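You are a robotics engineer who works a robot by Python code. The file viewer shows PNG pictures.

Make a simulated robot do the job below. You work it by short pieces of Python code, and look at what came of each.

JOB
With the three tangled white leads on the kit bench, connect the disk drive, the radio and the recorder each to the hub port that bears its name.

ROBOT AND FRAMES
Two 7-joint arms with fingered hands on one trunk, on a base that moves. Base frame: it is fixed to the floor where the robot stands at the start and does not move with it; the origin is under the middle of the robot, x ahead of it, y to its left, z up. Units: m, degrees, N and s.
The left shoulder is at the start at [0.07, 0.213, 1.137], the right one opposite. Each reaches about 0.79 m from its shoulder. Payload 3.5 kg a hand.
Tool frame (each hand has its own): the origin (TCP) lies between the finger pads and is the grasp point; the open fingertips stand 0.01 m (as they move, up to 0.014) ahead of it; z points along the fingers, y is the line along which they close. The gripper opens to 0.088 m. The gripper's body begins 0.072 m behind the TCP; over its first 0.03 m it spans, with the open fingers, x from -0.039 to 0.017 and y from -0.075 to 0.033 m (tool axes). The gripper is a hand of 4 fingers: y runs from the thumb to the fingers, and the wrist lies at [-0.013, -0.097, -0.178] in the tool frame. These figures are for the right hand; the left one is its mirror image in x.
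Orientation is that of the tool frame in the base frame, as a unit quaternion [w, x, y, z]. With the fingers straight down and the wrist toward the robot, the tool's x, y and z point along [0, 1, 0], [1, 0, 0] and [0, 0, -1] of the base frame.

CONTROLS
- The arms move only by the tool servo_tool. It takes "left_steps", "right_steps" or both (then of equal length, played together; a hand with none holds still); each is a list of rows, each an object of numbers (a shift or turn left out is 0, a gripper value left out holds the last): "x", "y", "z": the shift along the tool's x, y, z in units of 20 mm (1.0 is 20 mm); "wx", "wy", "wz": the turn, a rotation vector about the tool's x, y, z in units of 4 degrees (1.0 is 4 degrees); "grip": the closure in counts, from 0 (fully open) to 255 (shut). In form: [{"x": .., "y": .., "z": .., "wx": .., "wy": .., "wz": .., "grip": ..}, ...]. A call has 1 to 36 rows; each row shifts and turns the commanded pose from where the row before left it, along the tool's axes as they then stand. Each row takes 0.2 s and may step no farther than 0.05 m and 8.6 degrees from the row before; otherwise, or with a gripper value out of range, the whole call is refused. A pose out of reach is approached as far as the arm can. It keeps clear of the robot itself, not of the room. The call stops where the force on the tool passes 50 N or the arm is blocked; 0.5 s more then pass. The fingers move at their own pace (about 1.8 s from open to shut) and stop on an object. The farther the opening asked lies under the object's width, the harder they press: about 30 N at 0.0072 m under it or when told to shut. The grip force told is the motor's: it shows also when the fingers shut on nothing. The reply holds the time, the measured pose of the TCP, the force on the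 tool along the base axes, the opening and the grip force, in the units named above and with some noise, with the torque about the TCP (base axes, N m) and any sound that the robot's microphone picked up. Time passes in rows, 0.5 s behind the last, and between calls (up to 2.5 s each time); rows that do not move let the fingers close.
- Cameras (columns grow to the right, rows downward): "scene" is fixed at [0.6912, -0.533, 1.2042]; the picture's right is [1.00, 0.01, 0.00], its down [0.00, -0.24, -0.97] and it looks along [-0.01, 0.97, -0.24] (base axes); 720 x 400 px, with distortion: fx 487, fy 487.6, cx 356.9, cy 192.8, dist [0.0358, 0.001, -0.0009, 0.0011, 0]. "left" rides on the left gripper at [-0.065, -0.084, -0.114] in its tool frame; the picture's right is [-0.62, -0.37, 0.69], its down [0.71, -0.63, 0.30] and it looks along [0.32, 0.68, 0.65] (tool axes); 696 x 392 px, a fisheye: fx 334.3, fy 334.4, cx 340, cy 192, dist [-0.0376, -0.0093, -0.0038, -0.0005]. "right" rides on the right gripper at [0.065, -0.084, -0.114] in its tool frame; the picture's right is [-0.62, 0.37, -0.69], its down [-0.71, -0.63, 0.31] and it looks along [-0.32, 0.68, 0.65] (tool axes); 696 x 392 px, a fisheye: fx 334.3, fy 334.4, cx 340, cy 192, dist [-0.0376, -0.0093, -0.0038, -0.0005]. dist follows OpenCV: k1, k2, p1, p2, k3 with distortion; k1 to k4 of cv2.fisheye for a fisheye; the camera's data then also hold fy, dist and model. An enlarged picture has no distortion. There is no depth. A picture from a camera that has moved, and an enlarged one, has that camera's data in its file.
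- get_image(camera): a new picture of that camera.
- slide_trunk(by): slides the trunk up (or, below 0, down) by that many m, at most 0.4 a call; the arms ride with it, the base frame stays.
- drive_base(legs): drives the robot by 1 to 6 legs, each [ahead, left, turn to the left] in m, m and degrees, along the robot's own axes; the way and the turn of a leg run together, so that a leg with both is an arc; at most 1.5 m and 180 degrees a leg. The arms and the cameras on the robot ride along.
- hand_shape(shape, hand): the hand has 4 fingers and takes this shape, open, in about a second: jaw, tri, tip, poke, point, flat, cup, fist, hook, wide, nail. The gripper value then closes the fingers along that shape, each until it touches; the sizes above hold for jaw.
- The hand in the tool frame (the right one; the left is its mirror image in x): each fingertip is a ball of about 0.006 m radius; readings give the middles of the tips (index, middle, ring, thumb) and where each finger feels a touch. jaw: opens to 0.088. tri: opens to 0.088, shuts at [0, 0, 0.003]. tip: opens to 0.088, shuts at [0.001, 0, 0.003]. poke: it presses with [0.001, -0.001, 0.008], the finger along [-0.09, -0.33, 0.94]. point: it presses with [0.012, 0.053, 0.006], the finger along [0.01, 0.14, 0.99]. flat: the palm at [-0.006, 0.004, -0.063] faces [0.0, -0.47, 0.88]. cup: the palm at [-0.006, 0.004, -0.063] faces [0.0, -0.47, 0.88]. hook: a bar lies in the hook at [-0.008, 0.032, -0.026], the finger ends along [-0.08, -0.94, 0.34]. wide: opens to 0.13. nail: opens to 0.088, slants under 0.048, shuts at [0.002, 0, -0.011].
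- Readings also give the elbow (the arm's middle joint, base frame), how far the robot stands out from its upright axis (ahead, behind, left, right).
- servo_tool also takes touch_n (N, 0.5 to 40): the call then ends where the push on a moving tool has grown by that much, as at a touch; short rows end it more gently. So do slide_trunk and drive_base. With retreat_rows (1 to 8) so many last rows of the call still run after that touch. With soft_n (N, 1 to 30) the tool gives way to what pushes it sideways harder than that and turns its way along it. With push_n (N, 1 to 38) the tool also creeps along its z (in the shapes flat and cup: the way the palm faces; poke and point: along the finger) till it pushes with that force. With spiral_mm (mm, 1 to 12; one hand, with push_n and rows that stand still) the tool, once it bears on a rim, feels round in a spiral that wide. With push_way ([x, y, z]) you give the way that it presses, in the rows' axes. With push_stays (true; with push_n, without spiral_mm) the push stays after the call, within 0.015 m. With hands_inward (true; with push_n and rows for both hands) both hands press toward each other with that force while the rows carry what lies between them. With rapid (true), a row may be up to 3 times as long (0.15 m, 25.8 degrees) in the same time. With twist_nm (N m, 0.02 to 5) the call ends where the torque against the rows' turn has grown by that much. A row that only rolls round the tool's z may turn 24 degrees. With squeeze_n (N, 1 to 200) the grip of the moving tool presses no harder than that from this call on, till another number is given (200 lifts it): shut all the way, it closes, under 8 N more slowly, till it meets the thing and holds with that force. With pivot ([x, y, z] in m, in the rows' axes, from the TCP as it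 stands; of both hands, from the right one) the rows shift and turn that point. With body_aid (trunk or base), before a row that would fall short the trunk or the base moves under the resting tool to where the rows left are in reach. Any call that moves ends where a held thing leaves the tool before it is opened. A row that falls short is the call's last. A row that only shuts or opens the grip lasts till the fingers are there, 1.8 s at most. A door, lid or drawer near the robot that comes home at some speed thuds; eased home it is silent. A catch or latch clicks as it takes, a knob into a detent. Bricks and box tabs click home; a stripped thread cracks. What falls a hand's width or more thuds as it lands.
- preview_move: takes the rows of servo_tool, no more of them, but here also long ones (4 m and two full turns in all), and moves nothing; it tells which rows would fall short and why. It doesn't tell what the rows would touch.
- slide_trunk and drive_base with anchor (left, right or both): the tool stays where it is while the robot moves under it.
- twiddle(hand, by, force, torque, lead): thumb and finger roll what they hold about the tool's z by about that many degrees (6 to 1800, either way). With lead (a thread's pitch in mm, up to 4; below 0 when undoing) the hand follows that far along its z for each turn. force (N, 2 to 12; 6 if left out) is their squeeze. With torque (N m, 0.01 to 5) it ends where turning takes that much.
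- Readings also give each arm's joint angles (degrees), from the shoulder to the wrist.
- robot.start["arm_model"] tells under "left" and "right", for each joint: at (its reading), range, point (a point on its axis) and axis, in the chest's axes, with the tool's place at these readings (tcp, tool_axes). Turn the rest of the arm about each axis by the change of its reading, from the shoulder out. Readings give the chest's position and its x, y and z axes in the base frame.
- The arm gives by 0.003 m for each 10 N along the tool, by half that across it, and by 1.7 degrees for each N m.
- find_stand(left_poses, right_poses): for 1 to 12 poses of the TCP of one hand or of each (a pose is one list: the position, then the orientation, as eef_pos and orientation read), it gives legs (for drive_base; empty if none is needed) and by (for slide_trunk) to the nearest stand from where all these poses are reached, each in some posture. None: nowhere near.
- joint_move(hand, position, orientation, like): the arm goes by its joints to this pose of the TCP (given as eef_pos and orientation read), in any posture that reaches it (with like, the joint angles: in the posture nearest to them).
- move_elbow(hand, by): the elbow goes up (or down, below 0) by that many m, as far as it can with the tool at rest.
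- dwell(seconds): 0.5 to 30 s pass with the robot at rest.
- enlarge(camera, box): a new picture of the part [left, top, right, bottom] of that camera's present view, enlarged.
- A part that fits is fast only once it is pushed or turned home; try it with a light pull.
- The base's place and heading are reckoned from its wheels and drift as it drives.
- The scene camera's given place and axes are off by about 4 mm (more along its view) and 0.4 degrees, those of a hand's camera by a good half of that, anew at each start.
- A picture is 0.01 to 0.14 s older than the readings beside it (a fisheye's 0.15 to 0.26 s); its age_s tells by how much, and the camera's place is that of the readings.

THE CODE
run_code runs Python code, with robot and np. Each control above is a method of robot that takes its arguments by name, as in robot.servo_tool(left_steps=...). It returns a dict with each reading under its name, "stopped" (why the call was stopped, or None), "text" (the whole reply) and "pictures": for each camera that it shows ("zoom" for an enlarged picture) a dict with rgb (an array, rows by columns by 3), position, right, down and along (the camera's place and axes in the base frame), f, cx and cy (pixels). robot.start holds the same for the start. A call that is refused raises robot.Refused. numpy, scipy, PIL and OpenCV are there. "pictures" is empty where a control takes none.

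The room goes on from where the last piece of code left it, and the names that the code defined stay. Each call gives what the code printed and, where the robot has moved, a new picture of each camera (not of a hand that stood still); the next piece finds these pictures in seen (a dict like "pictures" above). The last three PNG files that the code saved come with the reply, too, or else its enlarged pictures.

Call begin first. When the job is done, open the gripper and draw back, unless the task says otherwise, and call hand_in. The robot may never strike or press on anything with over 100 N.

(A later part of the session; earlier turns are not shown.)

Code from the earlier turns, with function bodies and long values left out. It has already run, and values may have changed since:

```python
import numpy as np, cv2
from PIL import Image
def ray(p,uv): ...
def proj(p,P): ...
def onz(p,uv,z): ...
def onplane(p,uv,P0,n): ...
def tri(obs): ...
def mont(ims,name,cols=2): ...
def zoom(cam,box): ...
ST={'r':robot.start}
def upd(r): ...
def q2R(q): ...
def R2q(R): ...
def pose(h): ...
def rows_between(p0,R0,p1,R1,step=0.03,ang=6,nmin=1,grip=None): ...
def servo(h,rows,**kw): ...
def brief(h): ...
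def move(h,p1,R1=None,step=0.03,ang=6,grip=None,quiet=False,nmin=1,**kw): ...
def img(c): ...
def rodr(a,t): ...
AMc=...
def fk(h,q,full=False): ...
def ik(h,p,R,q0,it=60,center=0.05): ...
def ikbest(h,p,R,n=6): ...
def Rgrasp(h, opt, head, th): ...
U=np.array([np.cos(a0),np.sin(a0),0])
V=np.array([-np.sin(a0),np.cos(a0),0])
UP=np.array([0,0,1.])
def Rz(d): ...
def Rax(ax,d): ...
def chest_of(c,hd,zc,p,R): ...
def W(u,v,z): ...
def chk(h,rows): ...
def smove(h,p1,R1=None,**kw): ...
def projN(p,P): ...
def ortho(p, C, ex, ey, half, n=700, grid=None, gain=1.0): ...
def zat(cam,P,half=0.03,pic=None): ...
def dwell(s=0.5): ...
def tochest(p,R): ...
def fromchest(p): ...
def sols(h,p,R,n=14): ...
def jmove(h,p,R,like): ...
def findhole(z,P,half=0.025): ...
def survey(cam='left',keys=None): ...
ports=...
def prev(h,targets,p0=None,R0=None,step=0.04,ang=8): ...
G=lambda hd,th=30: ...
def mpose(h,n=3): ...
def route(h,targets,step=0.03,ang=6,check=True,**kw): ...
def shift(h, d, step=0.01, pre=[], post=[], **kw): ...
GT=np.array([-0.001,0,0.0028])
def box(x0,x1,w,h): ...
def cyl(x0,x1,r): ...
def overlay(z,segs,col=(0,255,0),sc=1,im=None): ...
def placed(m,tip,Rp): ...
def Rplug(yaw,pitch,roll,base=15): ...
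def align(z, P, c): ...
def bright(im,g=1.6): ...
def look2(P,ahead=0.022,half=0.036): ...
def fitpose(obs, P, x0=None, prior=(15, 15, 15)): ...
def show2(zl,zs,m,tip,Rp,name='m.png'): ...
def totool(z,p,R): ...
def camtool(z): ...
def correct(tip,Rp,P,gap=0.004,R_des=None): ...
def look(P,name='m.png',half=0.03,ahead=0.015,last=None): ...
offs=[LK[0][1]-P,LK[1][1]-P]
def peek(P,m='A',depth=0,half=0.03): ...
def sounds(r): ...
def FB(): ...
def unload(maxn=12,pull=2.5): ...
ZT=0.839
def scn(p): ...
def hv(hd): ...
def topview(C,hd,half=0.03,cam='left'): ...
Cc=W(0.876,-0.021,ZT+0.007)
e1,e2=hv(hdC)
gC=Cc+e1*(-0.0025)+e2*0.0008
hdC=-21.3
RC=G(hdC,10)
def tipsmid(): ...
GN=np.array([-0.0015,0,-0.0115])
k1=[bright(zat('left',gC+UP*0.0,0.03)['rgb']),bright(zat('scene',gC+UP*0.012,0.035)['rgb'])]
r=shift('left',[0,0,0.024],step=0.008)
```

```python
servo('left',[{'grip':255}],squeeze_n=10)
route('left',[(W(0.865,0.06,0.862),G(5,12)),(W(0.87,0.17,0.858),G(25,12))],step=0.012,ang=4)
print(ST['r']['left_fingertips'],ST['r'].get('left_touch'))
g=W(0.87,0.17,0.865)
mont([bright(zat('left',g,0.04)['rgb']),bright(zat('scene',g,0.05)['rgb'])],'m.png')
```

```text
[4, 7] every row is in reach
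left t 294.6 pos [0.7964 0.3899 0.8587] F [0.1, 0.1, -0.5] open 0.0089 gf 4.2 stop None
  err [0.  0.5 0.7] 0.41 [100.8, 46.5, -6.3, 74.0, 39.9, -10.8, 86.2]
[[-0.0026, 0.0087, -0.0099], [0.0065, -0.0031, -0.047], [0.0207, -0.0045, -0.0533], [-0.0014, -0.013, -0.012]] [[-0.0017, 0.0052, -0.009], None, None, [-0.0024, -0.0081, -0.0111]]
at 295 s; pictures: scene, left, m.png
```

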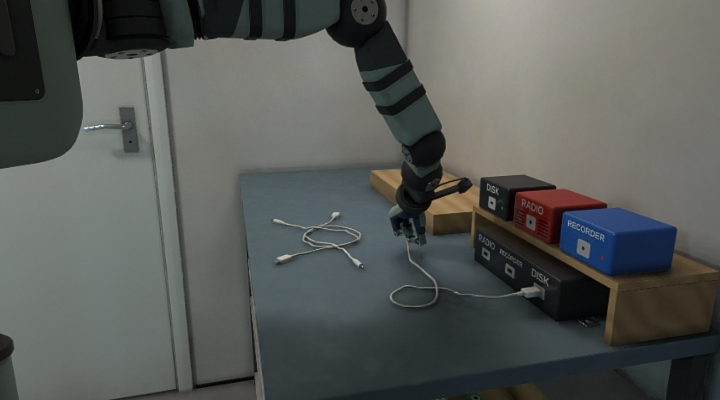

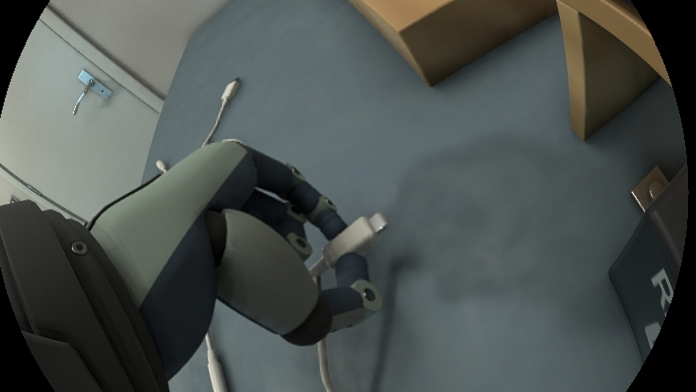

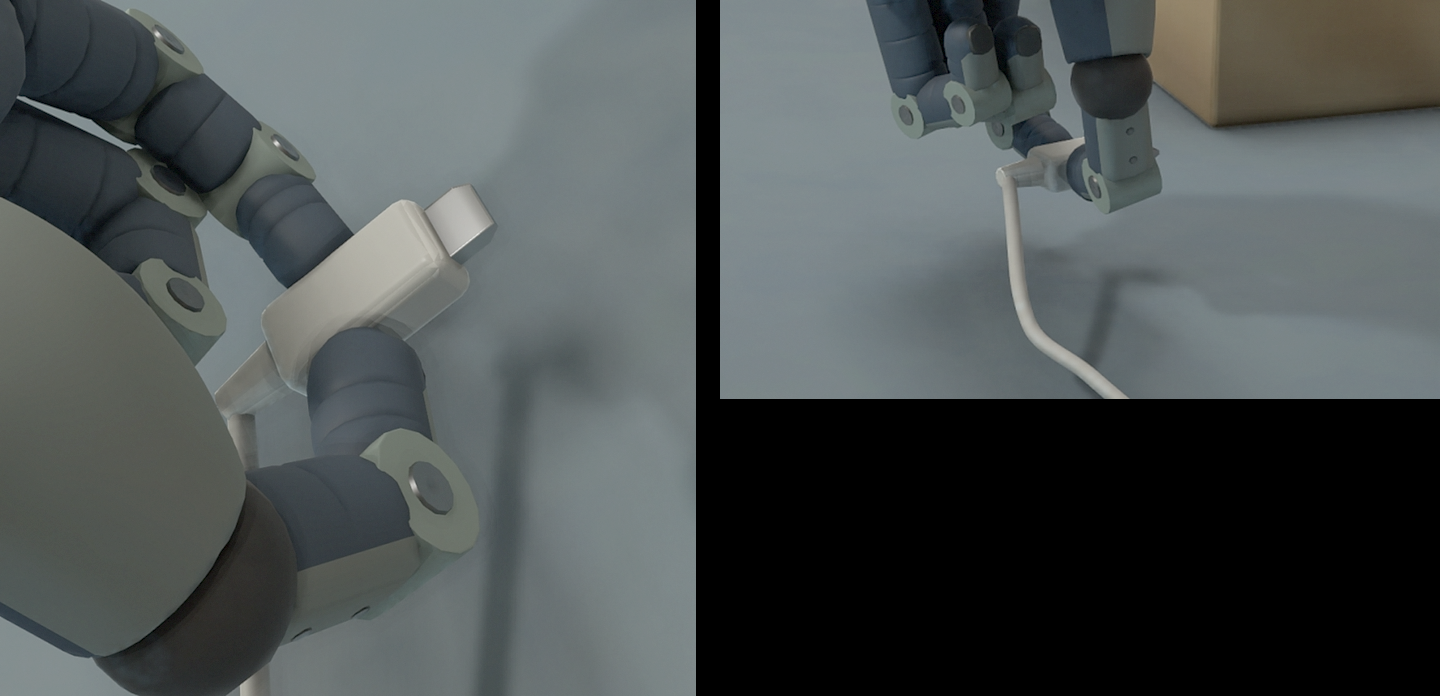

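```python
shift('left',[0,0,-0.014],step=0.005)
r=shift('left',[0,0,-0.014],step=0.001,touch_n=2.5); brief('left')
shift('left',[0,0,0.0007])
r=servo('left',[{'grip':170}]); brief('left')
shift('left',[0,0,0.06],step=0.01)
r=upd(robot.hand_shape(shape='tip',hand='left'))
servo('left',[{'grip':150}])
pA=np.array([.535,.354,.847])
prev('left',[(W(0.85,0.2,0.95),G(-40,30)),(W(0.80,0.22,0.95),G(-90,30)),(pA+[0.03,0.03,0.06],G(-135,33)),(pA,G(-135,33))])
for mg,q,el in sols('left',pA,G(-135,33)): print('   ',round(mg),np.round(q),'elbow(chest)',np.round(el,2))
```

```text
left t 301.6 pos [0.7958 0.3908 0.835 ] F [0.7, -0.7, 1.3] open 0.008 gf 6.6 stop stopped in row 12 (left hand): the force on the tool changed by as much as was asked; the commanded pose now lies on the row's line, as far along as the tool got
left t 304.6 pos [0.7961 0.3886 0.8359] F [0.6, 0.8, 0.4] open 0.0284 gf 0.0 stop None
[9, 16, 22, 24] every row is in reach
    40 [  87.  107.   15.   70.  -12.  -65. -100.] elbow(chest) [-0.01  0.5  -0.02]
    19 [122. 101. -43.  57. -65. -59. -62.] elbow(chest) [ 0.02  0.5  -0.06]
    5 [-38.  77. 110.  48. -79. -55. -50.] elbow(chest) [ 0.02  0.49 -0.08]
at 309 s; pictures: scene, left
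```

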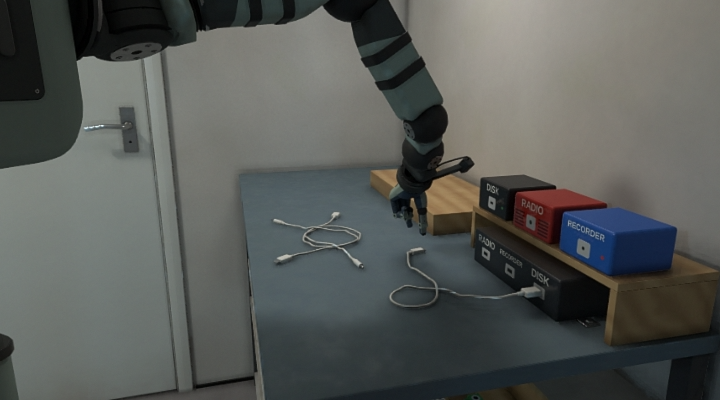

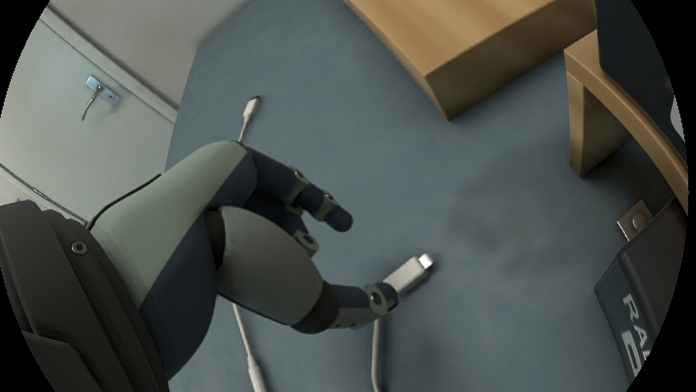

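```python
hdA=-135; Cc=W(0.608,0.199,ZT+0.0085)
route('left',[(W(0.84,0.2,0.95),G(-40,30)),(W(0.80,0.22,0.95),G(-90,30)),(Cc-hv(hdA)[0]*0.03+UP*0.05,G(hdA,35))])
Image.fromarray(topview(Cc,hdA,0.035)).save('o.png')
```

```text
[9, 16, 22] every row is in reach
left t 320.4 pos [0.5569 0.3708 0.899 ] F [0.2, 0.0, 0.1] open 0.0352 gf 0.1 stop None
  err [-0.1  0.   1.5] 0.33 [72.2, 109.8, 43.1, 71.0, 14.8, -71.0, -113.8]
at 321 s; pictures: scene, left, o.png
```

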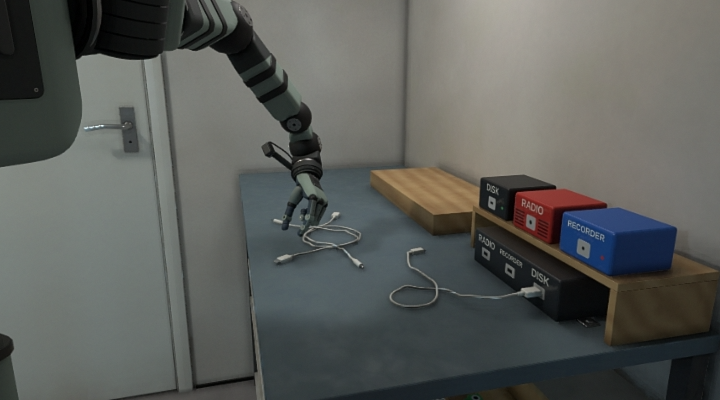

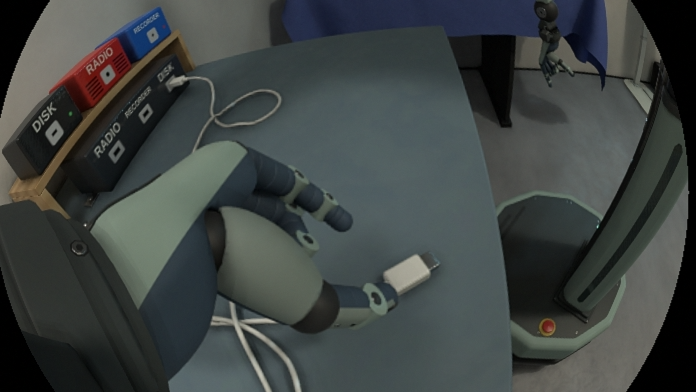

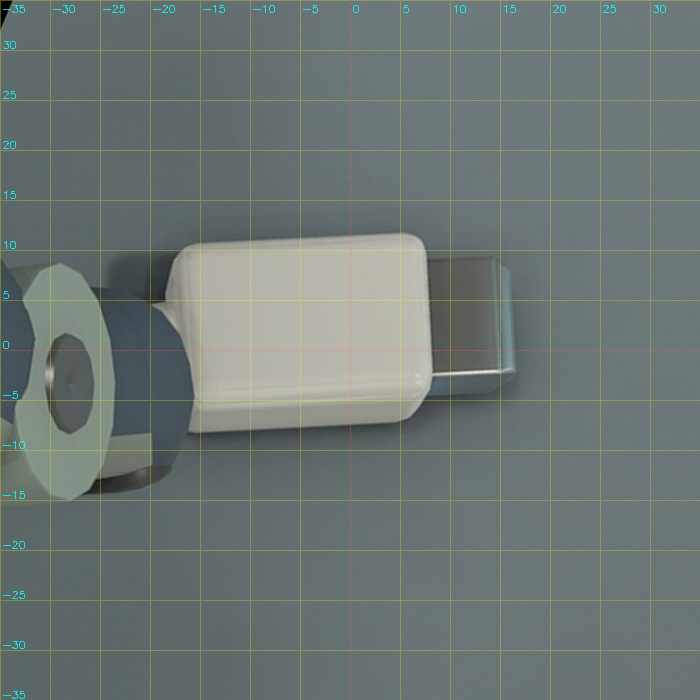

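```python
def pick_tip(g,hd,th=35,grip=165,sq=15):
    R=G(hd,th); servo('left',[{'grip':grip}])
    t=np.array([g[0],g[1],0.863])-R@GT
    route('left',[(t,R)],step=0.015)
    p,_=pose('left'); shift('left',[t[0]-p[0],t[1]-p[1],-0.008])
    r=shift('left',[0,0,-0.014],step=0.0007,touch_n=2.5); brief('left')
    k1=[bright(zat('left',g,0.035)['rgb'],1.3),bright(zat('scene',g+UP*0.008,0.035)['rgb'],1.3)]
    r=servo('left',[{'grip':255}],squeeze_n=sq); brief('left')
    shift('left',[0,0,0.02],step=0.005); dwell(); brief('left'); print(ST['r']['left_fingertips'],ST['r'].get('left_touch'))
    g2=g+UP*0.02
    mont(k1+[bright(zat('left',g2,0.035)['rgb'],1.3),bright(zat('scene',g2+UP*0.008,0.035)['rgb'],1.3)],'m.png')
e1,e2=hv(hdA); gA=Cc+e1*(-0.0065)+e2*0.0032; hdA=-132.3
pick_tip(gA,hdA)
```

```text
[2] every row is in reach
left t 326.0 pos [0.544  0.3522 0.8638] F [-0.7, 0.0, 0.1] open 0.0307 gf 0.0 stop None
  err [-0.3 -1.5 -0.9] 0.23 [82.7, 111.2, 32.1, 72.5, 12.5, -66.4, -112.6]
left t 329.5 pos [0.5455 0.3552 0.8498] F [-0.7, -0.1, 0.0] open 0.0302 gf 0.1 stop stopped in row 11 (left hand): the force on the tool changed by as much as was asked; the commanded pose now lies on the row's line, as far along as the tool got
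left t 332.6 pos [0.545  0.355  0.8499] F [0.4, -0.8, 0.3] open 0.0119 gf 7.1 stop None
left t 334.9 pos [0.5462 0.3542 0.8706] F [-0.7, 0.1, 0.2] open 0.0116 gf 6.9 stop None
[[-0.0006, 0.0091, 0.0041], [0.0067, -0.0018, -0.05], [0.0207, -0.0042, -0.0557], [-0.0012, -0.0159, 0.0027]] [[-0.0005, 0.0062, 0.0022], None, None, [-0.0007, -0.0112, 0.002]]
at 336 s; pictures: scene, left, m.png
```

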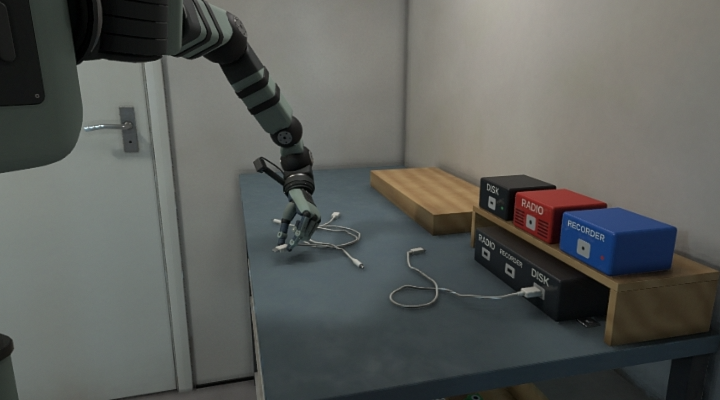

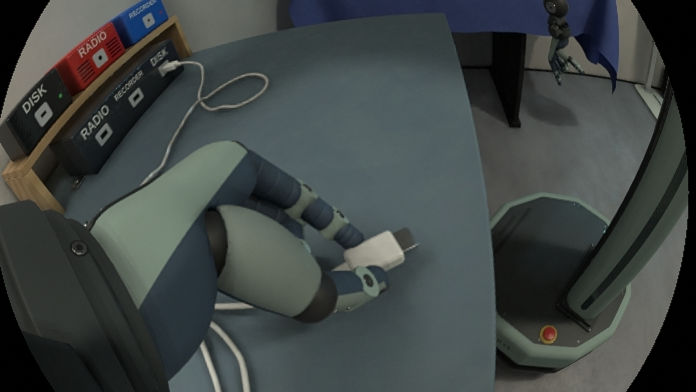

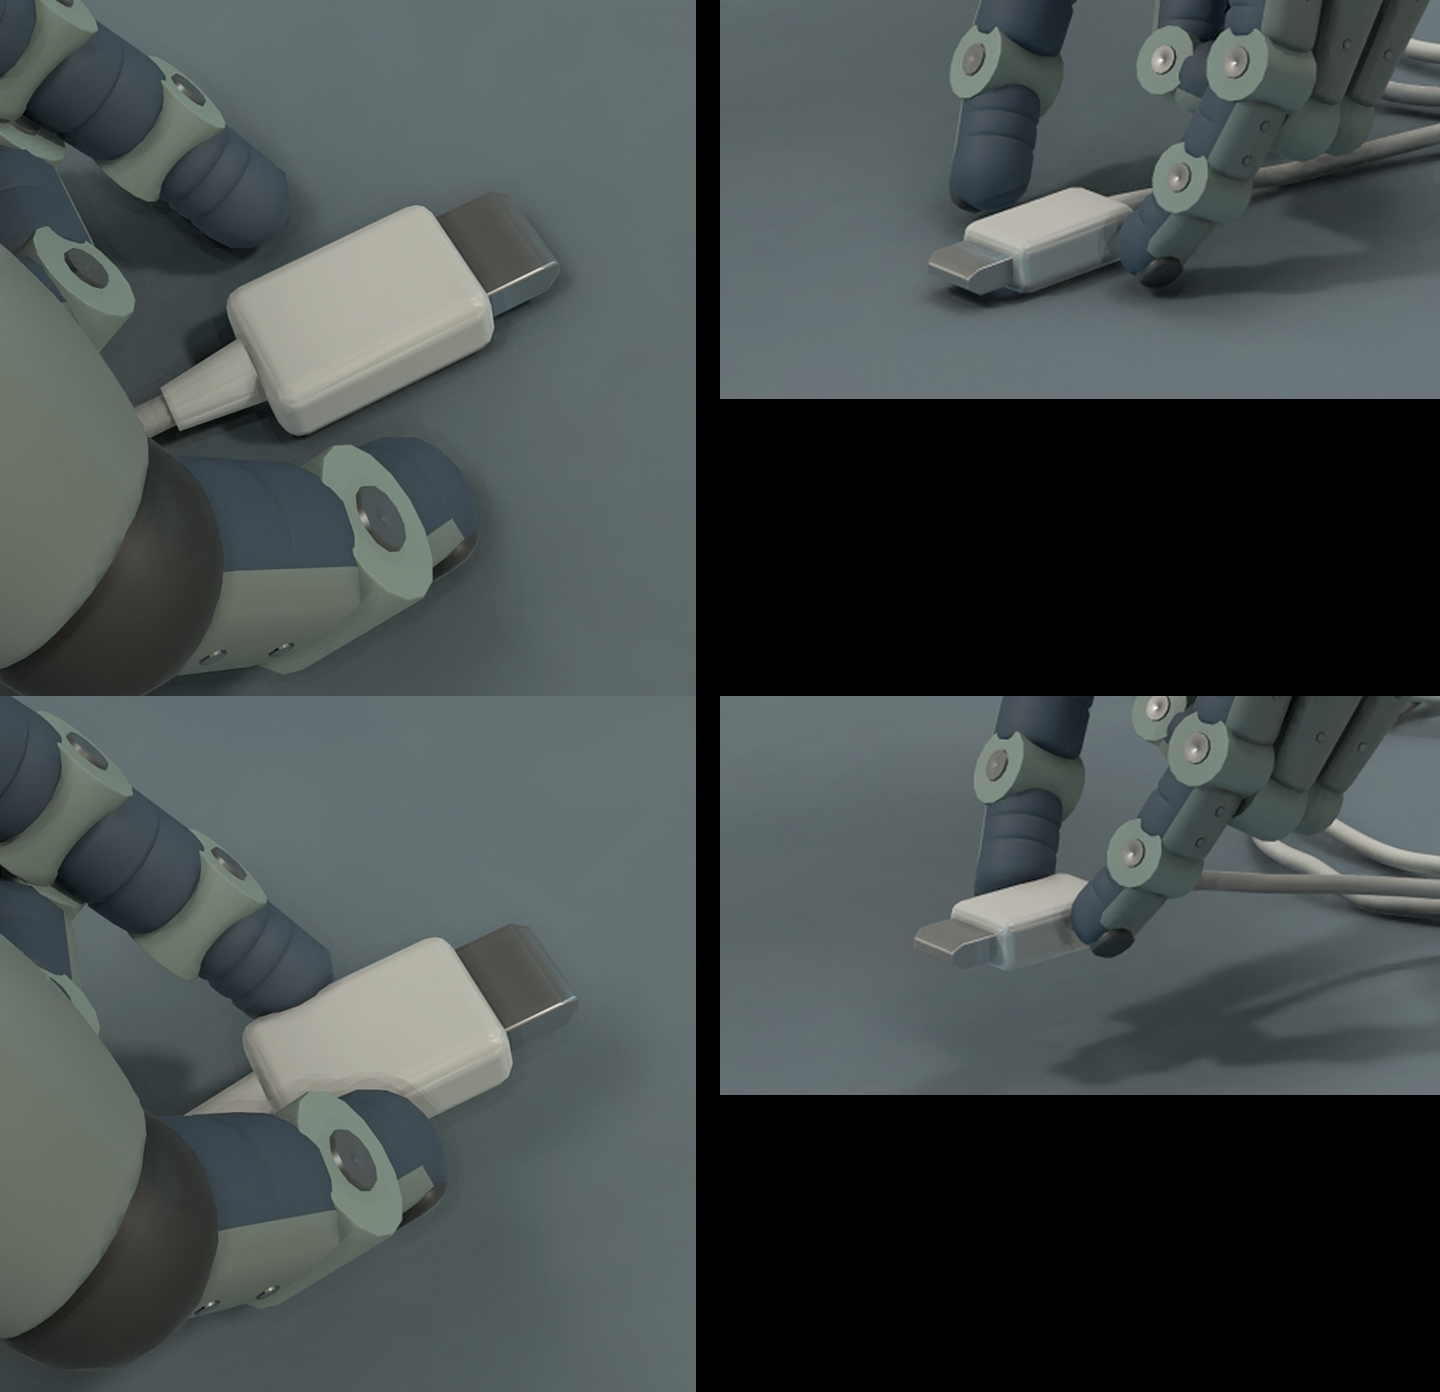

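```python
T=[(W(0.63,0.12,0.88),G(-115,35)),(W(0.72,0.08,0.885),G(-85,35)),(W(0.82,0.066,0.89),G(-45,35)),(W(0.86,0.066,0.89),G(-15,35)),(W(0.89,0.066,0.885),G(15,35))]
ok=prev('left',T)
zs0=zoom('scene',[260,195,440,295])
if ok:
    route('left',T[:1],step=0.012,ang=3)
    zs1=zoom('scene',[260,195,440,295])
    route('left',T[1:2],step=0.012,ang=3)
    zs2=zoom('scene',[260,195,440,295])
    mont([bright(z['rgb'],1.2) for z in (zs0,zs1,zs2)],'m.png')
```

```text
[3, 7, 13, 17, 21] every row is in reach
[3] every row is in reach
left t 341.4 pos [0.5741 0.2773 0.8805] F [-0.9, 0.0, -0.4] open 0.0127 gf 6.2 stop None
  err [-3.4 -1.7  0.5] 0.26 [82.4, 125.4, 44.0, 97.5, 13.4, -42.7, -98.2]
[4] every row is in reach
left t 345.4 pos [0.6761 0.2657 0.8841] F [-0.1, -0.4, 0.0] open 0.0127 gf 6.6 stop None
  err [ 1.3  2.1 -0.9] 0.19 [96.8, 130.7, 44.8, 105.4, 11.9, -14.9, -75.2]
at 346 s; pictures: scene, left, m.png
```

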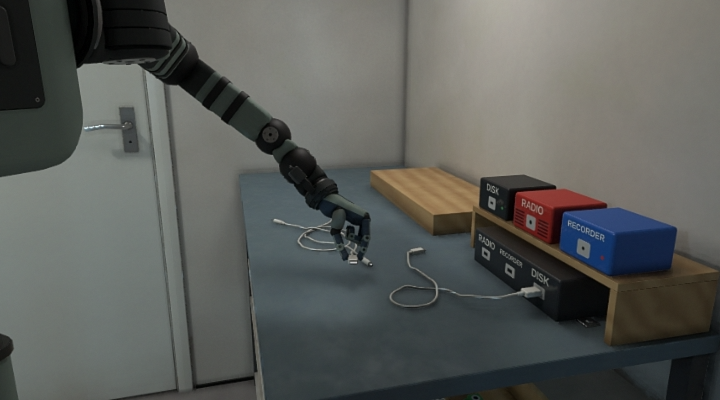

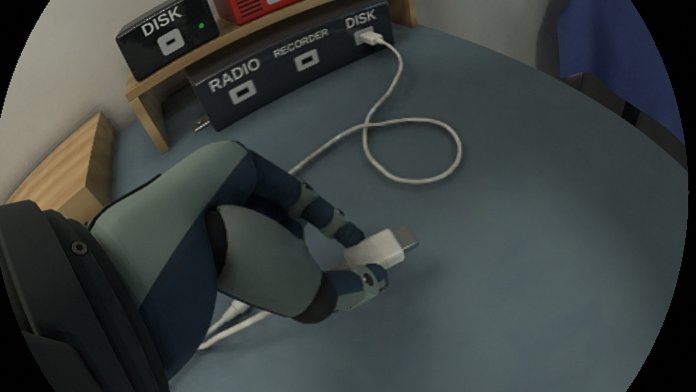

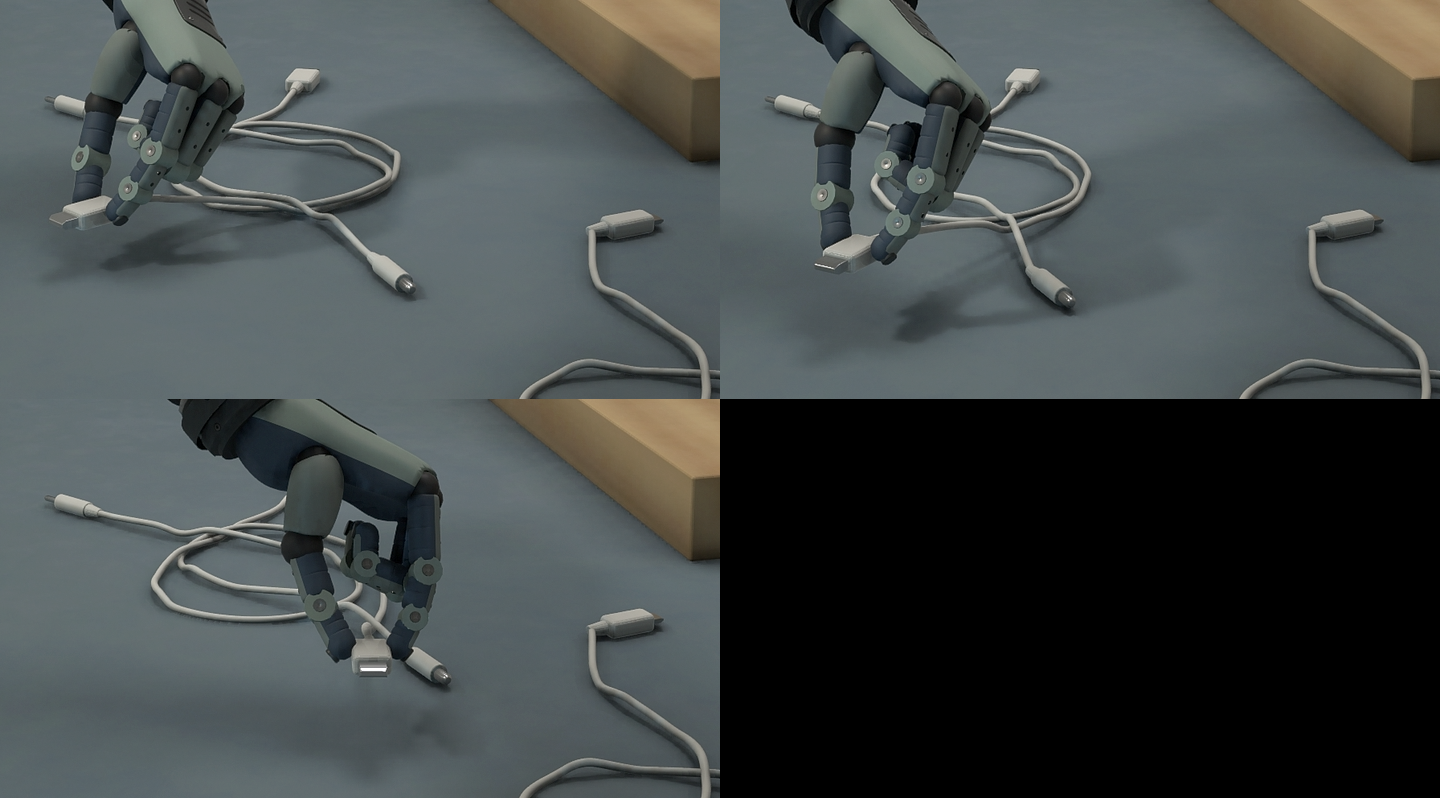

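```python
ok=prev('left',T[2:])
if ok:
    route('left',T[2:3],step=0.012,ang=3)
    zs1=zoom('scene',[260,195,440,295])
    route('left',T[3:],step=0.012,ang=3)
    zs2=zoom('scene',[260,195,440,295])
    mont([bright(z['rgb'],1.2) for z in (zs1,zs2)]+[bright(ortho(scn(zs2),W(0.75,0.25,ZT+0.003),-V,U,0.25,grid=0.05),1.2)],'m.png')
```

```text
[6, 10, 14] every row is in reach
[6] every row is in reach
left t 352.3 pos [0.777  0.2772 0.892 ] F [0.2, 0.4, -0.5] open 0.0133 gf 7.0 stop None
  err [2.  1.2 2. ] 0.24 [118.1, 129.3, 35.9, 111.0, 9.5, 30.3, -52.1]
[4, 8] every row is in reach
left t 358.6 pos [0.84   0.2919 0.8846] F [0.1, 0.6, -0.3] open 0.0123 gf 6.8 stop None
  err [-2.6 -2.2 -0.4] 0.17 [169.3, 131.3, 3.5, 96.4, 4.4, 92.1, -29.0]
at 359 s; pictures: scene, left, m.png
```

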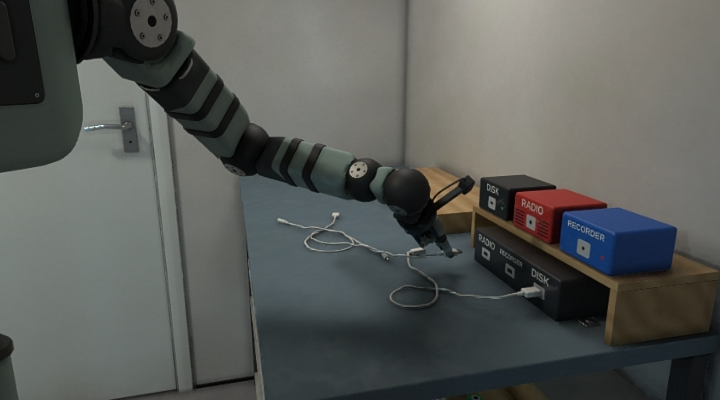

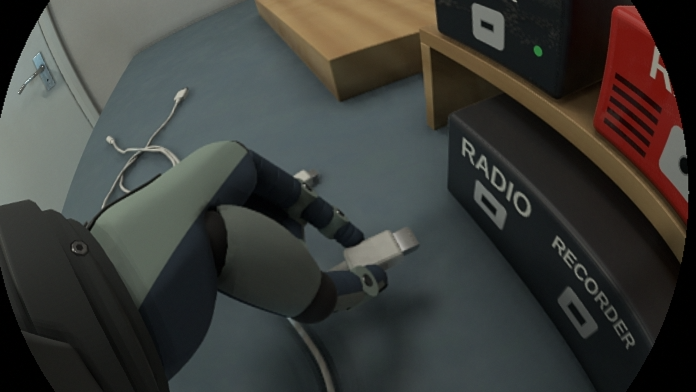

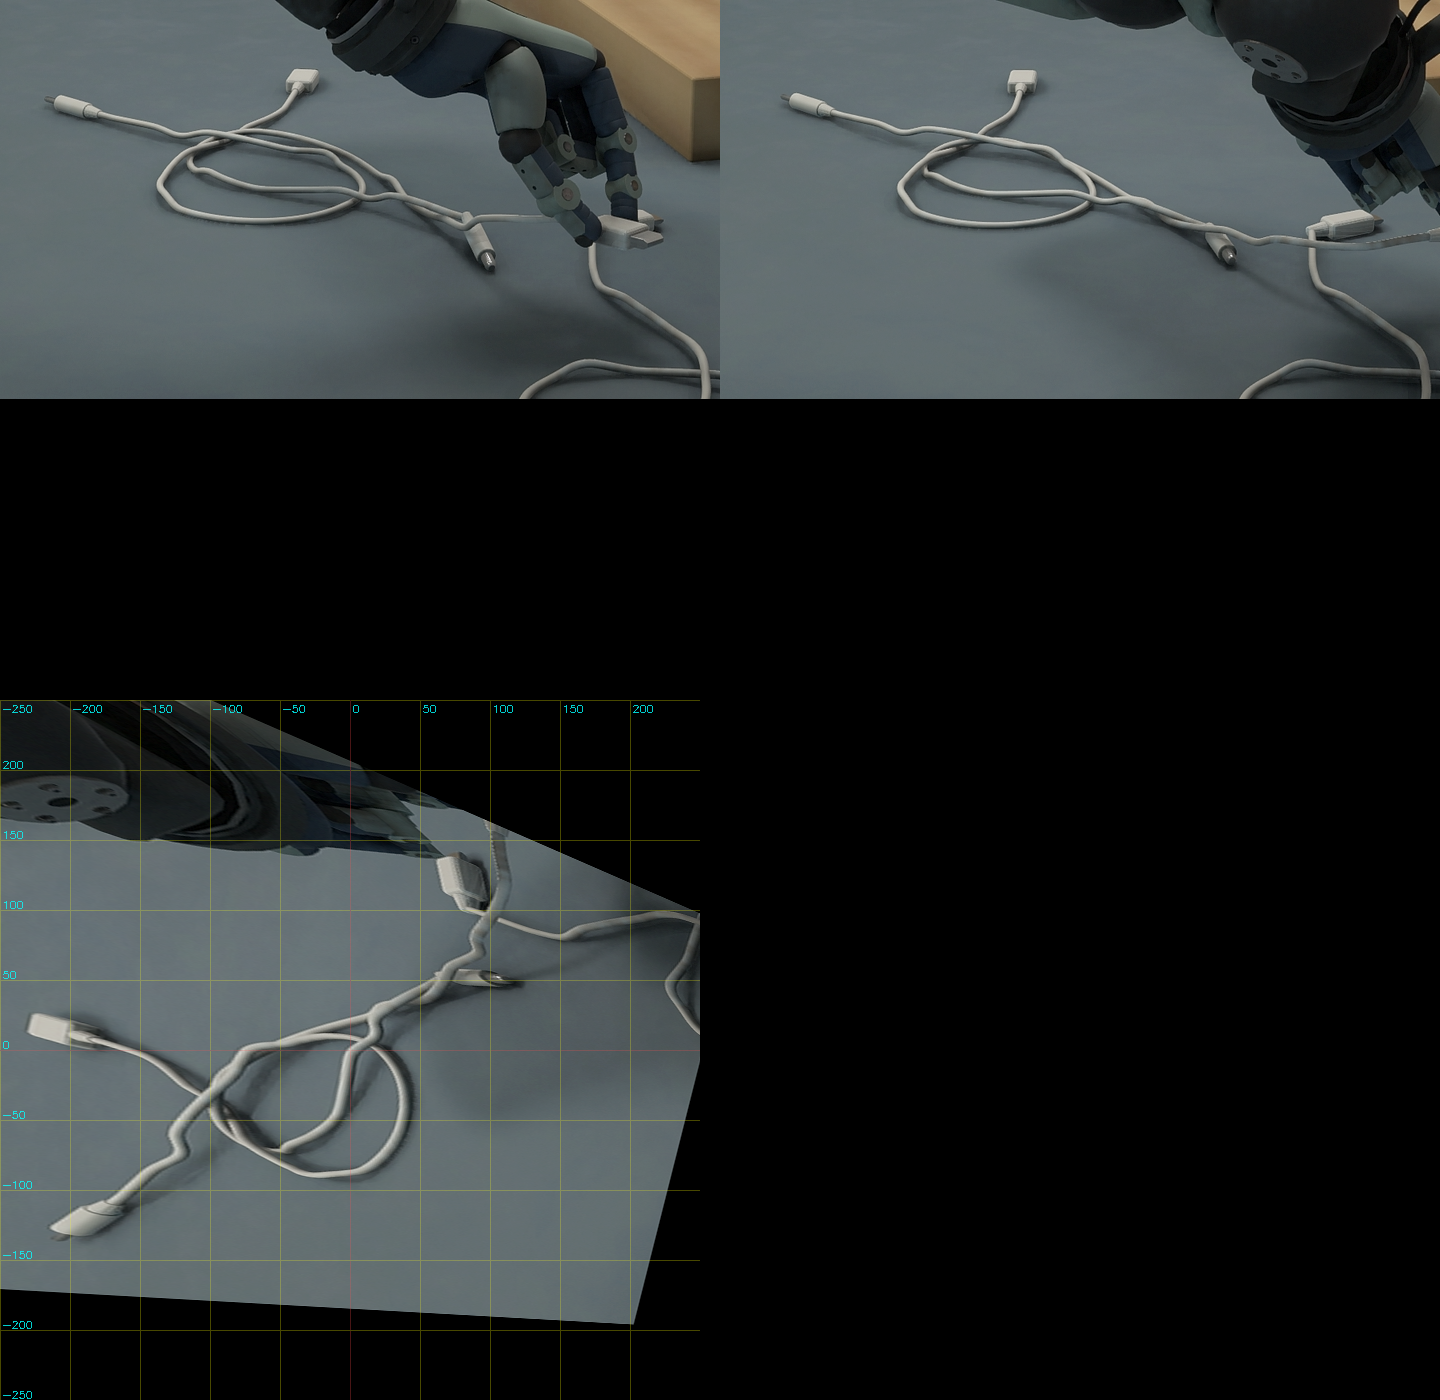

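```python
P=ports['hRADIO']
print(ST['r']['left_elbow'])
prev('left',[(P-U*0.04+UP*0.005,G(15,35)),(P-U*0.008+UP*0.005,G(15,28))])
r=upd(robot.move_elbow(hand='left',by=0.08)); brief('left'); print(r['left_joint angles'],r['left_elbow'])
prev('left',[(P-U*0.04+UP*0.005,G(15,35)),(P-U*0.008+UP*0.005,G(15,28))])
```

```text
[0.4898, 0.2941, 1.0672]
[2, 3] left hand would fall short: row 1, 2, 3 (row 1: joint 1 at its end (1 is at the shoulder); short by 0.021 m and 0.0 degrees; another posture of the arm reaches the last pose; with body_aid the robot looks for a place from which the rows are in reach)
left t 361.5 pos [0.84   0.2919 0.8846] F [0.0, -0.2, 0.8] open 0.0123 gf 6.6 stop None
[169.3, 131.3, 3.5, 96.4, 4.4, 92.1, -29.0] [0.4898, 0.2941, 1.0672]
[2, 3] left hand would fall short: row 1, 2, 3 (row 1: joint 1 at its end (1 is at the shoulder); short by 0.021 m and 0.0 degrees; another posture of the arm reaches the last pose; with body_aid the robot looks for a place from which the rows are in reach)
at 362 s; pictures: scene
```

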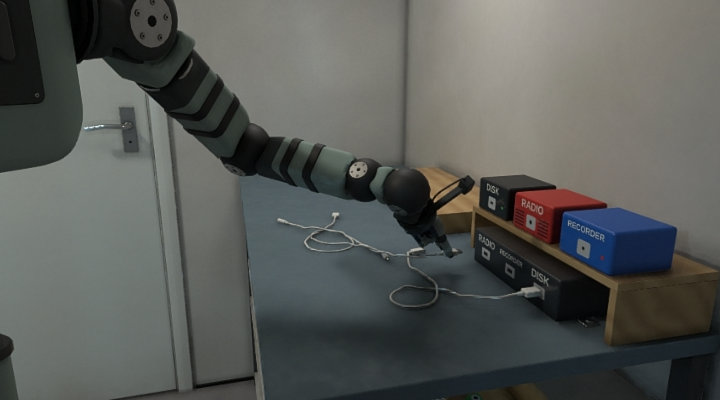

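```python
def nullwalk(h,p,R,q0,sgn,n=400):
    m=AMc[h]; pc,Rc=tochest(p,R); q,e,mg=ik(h,pc,Rc,q0,it=15,center=0); out=[]; last=None
    for i in range(n):
        pp,RR,pts,axs=fk(h,q,True); J=np.vstack([np.cross(axs,pp-pts).T,0.3*axs.T]); v=np.linalg.svd(J)[2][-1]
        if last is None:
            dz=(fk(h,q+v,True)[2][3]-pts[3])[2]; v=v*np.sign(dz)*sgn
        elif v@last<0: v=-v
        last=v; qn=q+v*3
        if (qn<m['lo']).any() or (qn>m['hi']).any(): break
        q,e,mg=ik(h,pc,Rc,qn,it=2,center=0); out.append((np.round(q),round(fromchest(pts[3])[2],3)))
    return out
q=np.array(ST['r']['left_joint angles'])
for pos,hd,q0 in [(W(0.89,0.066,0.885),15,q),(W(0.87,0.066,0.89),-15,[140,130,20,105,5,60,-40]),(W(0.87,0.066,0.89),-45,[118,129,36,100,9,30,-52])]:
    o=nullwalk('left',pos,G(hd,35),q0,1); print(hd,len(o))
    for x in o[::max(1,len(o)//10)]+o[-1:]: print('   ',x)
```

```text
15 3
    (array([170., 131.,   2.,  95.,   2.,  92., -31.]), np.float64(1.067))
    (array([170., 131.,   2.,  95.,  -0.,  92., -33.]), np.float64(1.068))
    (array([170., 131.,   1.,  95.,  -3.,  92., -35.]), np.float64(1.068))
    (array([170., 131.,   1.,  95.,  -3.,  92., -35.]), np.float64(1.068))
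-15 86
    (array([144., 128.,  20., 107.,  11.,  64., -38.]), np.float64(1.101))
    (array([139., 117.,  18., 106.,  19.,  63., -19.]), np.float64(1.143))
    (array([133., 105.,  15., 106.,  24.,  60.,   0.]), np.float64(1.188))
    (array([122.,  94.,  18., 106.,  27.,  58.,  16.]), np.float64(1.229))
    (array([105.,  92.,  34., 106.,  27.,  57.,  20.]), np.float64(1.241))
    (array([ 87.,  91.,  50., 106.,  27.,  57.,  21.]), np.float64(1.243))
    (array([ 70.,  91.,  67., 106.,  27.,  57.,  21.]), np.float64(1.244))
    (array([ 53.,  91.,  84., 106.,  27.,  57.,  21.]), np.float64(1.245))
    (array([ 36.,  91., 101., 106.,  27.,  57.,  22.]), np.float64(1.246))
    (array([ 19.,  91., 118., 106.,  27.,  57.,  22.]), np.float64(1.247))
    (array([  2.,  91., 135., 106.,  27.,  56.,  22.]), np.float64(1.247))
    (array([ -9.,  91., 145., 106.,  27.,  56.,  23.]), np.float64(1.248))
-45 87
    (array([125., 121.,  31., 101.,  11.,  27., -47.]), np.float64(1.157))
    (array([109., 110.,  33., 101.,   2.,  26., -36.]), np.float64(1.206))
    (array([ 91., 103.,  42., 101.,  -5.,  27., -28.]), np.float64(1.237))
    (array([ 72., 100.,  55., 101.,  -9.,  27., -24.]), np.float64(1.253))
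    (array([ 54.,  98.,  70., 101., -11.,  27., -21.]), np.float64(1.263))
    (array([ 36.,  98.,  85., 101., -13.,  28., -19.]), np.float64(1.27))
    (array([ 18.,  98., 101., 101., -15.,  28., -16.]), np.float64(1.275))
    (array([ -0.,  99., 116., 101., -17.,  28., -14.]), np.float64(1.282))
    (array([-19., 101., 130., 100., -20.,  29., -10.]), np.float64(1.289))
    (array([-38., 106., 142., 100., -25.,  31.,  -4.]), np.float64(1.299))
    (array([-55., 115., 147.,  99., -32.,  34.,   5.]), np.float64(1.307))
    (array([-65., 124., 145.,  99., -39.,  38.,  15.]), np.float64(1.307))
at 362 s; pictures: none, as the robot has not moved
```

```python
route('left',[(W(0.87,0.066,0.89),G(-15,35))],step=0.012,ang=3)
r=upd(robot.move_elbow(hand='left',by=0.16)); brief('left'); print(r['left_joint angles'],r['left_elbow'])
prev('left',[(W(0.89,0.066,0.885),G(15,35)),(P-U*0.04+UP*0.005,G(15,35)),(P-U*0.008+UP*0.005,G(15,28))])
```

```text
[4] every row is in reach
left t 367.9 pos [0.8215 0.2903 0.8879] F [0.4, 0.2, -0.2] open 0.0138 gf 6.7 stop None
  err [-1.8  1.4 -2.1] 0.07 [143.4, 128.8, 21.0, 107.2, 9.6, 64.0, -39.4]
left t 370.0 pos [0.8233 0.2889 0.8887] F [0.8, 0.1, 0.1] open 0.0128 gf 6.8 stop None
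[105.9, 92.3, 31.9, 106.2, 25.6, 57.4, 18.4] [0.5362, 0.3503, 1.2444]
[4, 5, 6] every row is in reach
at 370 s; pictures: scene, left
```

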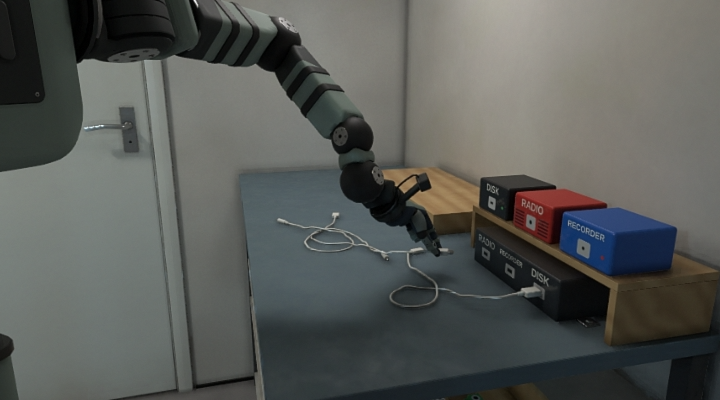

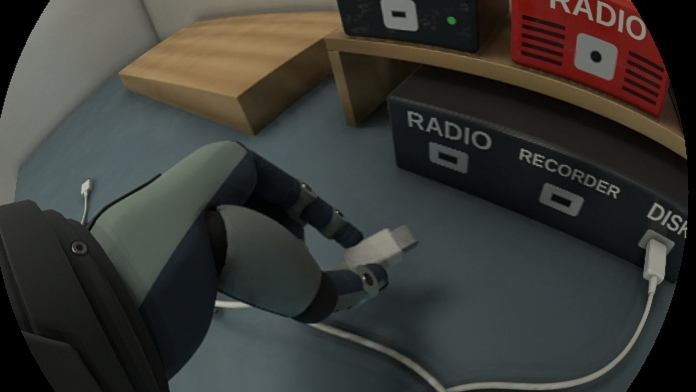

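```python
route('left',[(W(0.89,0.066,0.885),G(15,35)),(P-U*0.041+UP*0.005,G(15,35))],step=0.012,ang=3)
LK=look2(P)
offs=[LK[0][1]-P if LK[0][1] is not None else offs[0],LK[1][1]-P if LK[1][1] is not None else offs[1]]
zl,zs=[align(LK[i][0],P,P+offs[i]) for i in (0,1)]
mont([bright(zl['rgb']),bright(zs['rgb'])],'m.png')
```

```text
[4, 5] every row is in reach
left t 377.1 pos [0.8778 0.3031 0.8725] F [-1.2, 0.0, 0.0] open 0.0135 gf 5.8 stop None
  err [ 1.9  0.1 -0.5] 0.34 [86.9, 58.1, 45.5, 75.0, 66.6, 35.0, 80.4]
left [-0.  0. -2.] {'hole': [14.0, 6.2], 'plate': [28.2, 18.4], 'off': [0.6, -1.0]}
scene [-0.   0.8  8. ] {'hole': [13.6, 5.8], 'plate': [29.0, 18.2], 'off': [0.6, -0.3]}
at 378 s; pictures: scene, left, m.png
```

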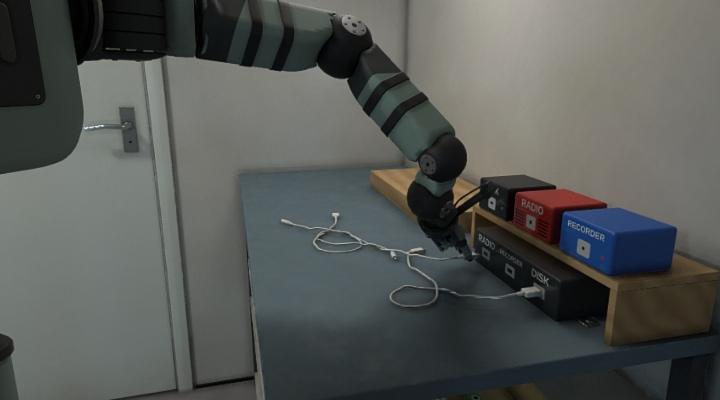

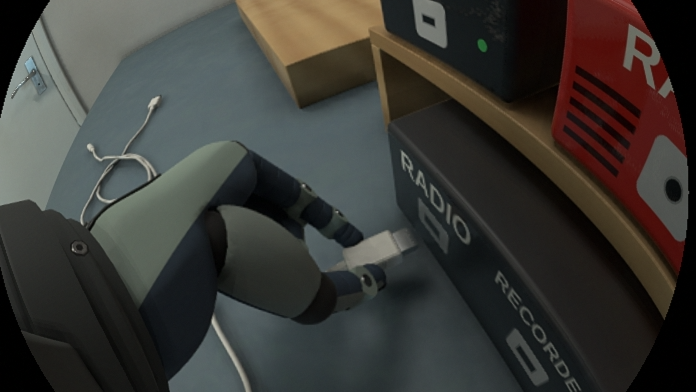

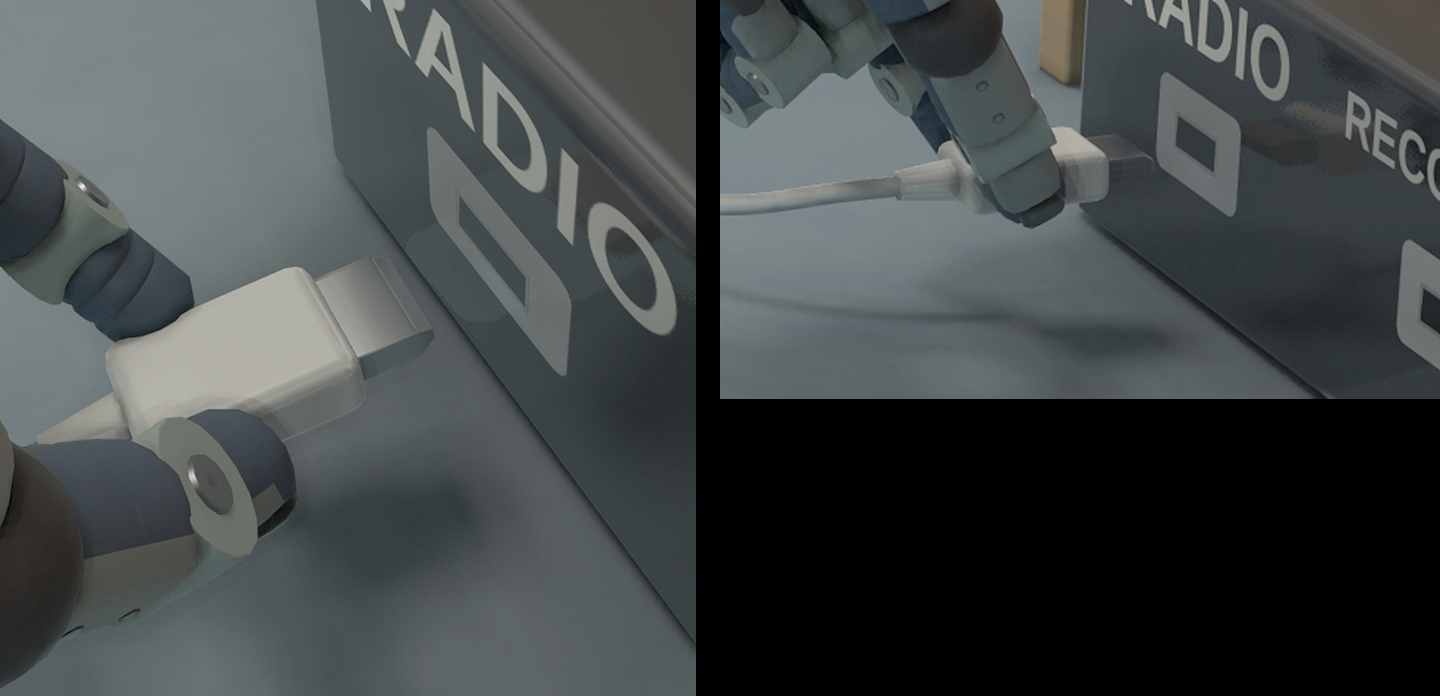

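```python
obs=[(zl,(317,280),(-9,5.9,2.25),1),(zl,(360,358),(-9,-5.9,2.25),1),(zl,(366,380),(-9,-5.9,-2.25),0.7),(zl,(371,257),(-1.8,5.9,2.25),1),(zl,(418,333),(-1.8,-5.9,2.25),1),(zl,(434,336),(0,-5.9,0),0.7),
     (zl,(115,350),(-32.5,7,4),0.5),
     (zs,(434,163),(0,-5.9,0),1),(zs,(423,155),(-1.8,-5.9,2.25),0.7),(zs,(393,134),(-1.8,5.9,2.25),0.7),(zs,(179,186),(-45.5,0,0),1)]
x,tip,Rp=fitpose(obs,P)
k1=[overlay(q,placed('A',tip,Rp),im=bright(q['rgb'])) for q in (zl,zs)]
correct(tip,Rp,P)
zl,zs=peek(P)
mont(k1+[overlay(q,placed('A',P-U*0.004,Rplug(0,0,0)),im=bright(q['rgb'])) for q in (zl,zs)],'m.png')
```

```text
tip-port (u,v,z mm), yaw,pitch,roll: [-11.   -0.6  -0.7  -2.1   2.7  -3. ] sd [0.1 0.2 0.3 0.6 0.5 1.4] res mm [-0.4  0.3  0.   0.  -0.   0.  -0.2 -0.1  0.1 -0.3  0.1 -0.1  0.4  0.2  0.2  0.3  0.3 -0.2  0.3 -0.2 -0.5 -0.1]
left t 381.9 pos [0.884  0.3046 0.8758] F [-0.1, 0.9, 0.1] open 0.0135 gf 7.2 stop None
[85.2, 53.2, 46.2, 67.4, 70.3, 29.7, 79.0]
at 383 s; pictures: scene, left, m.png
```

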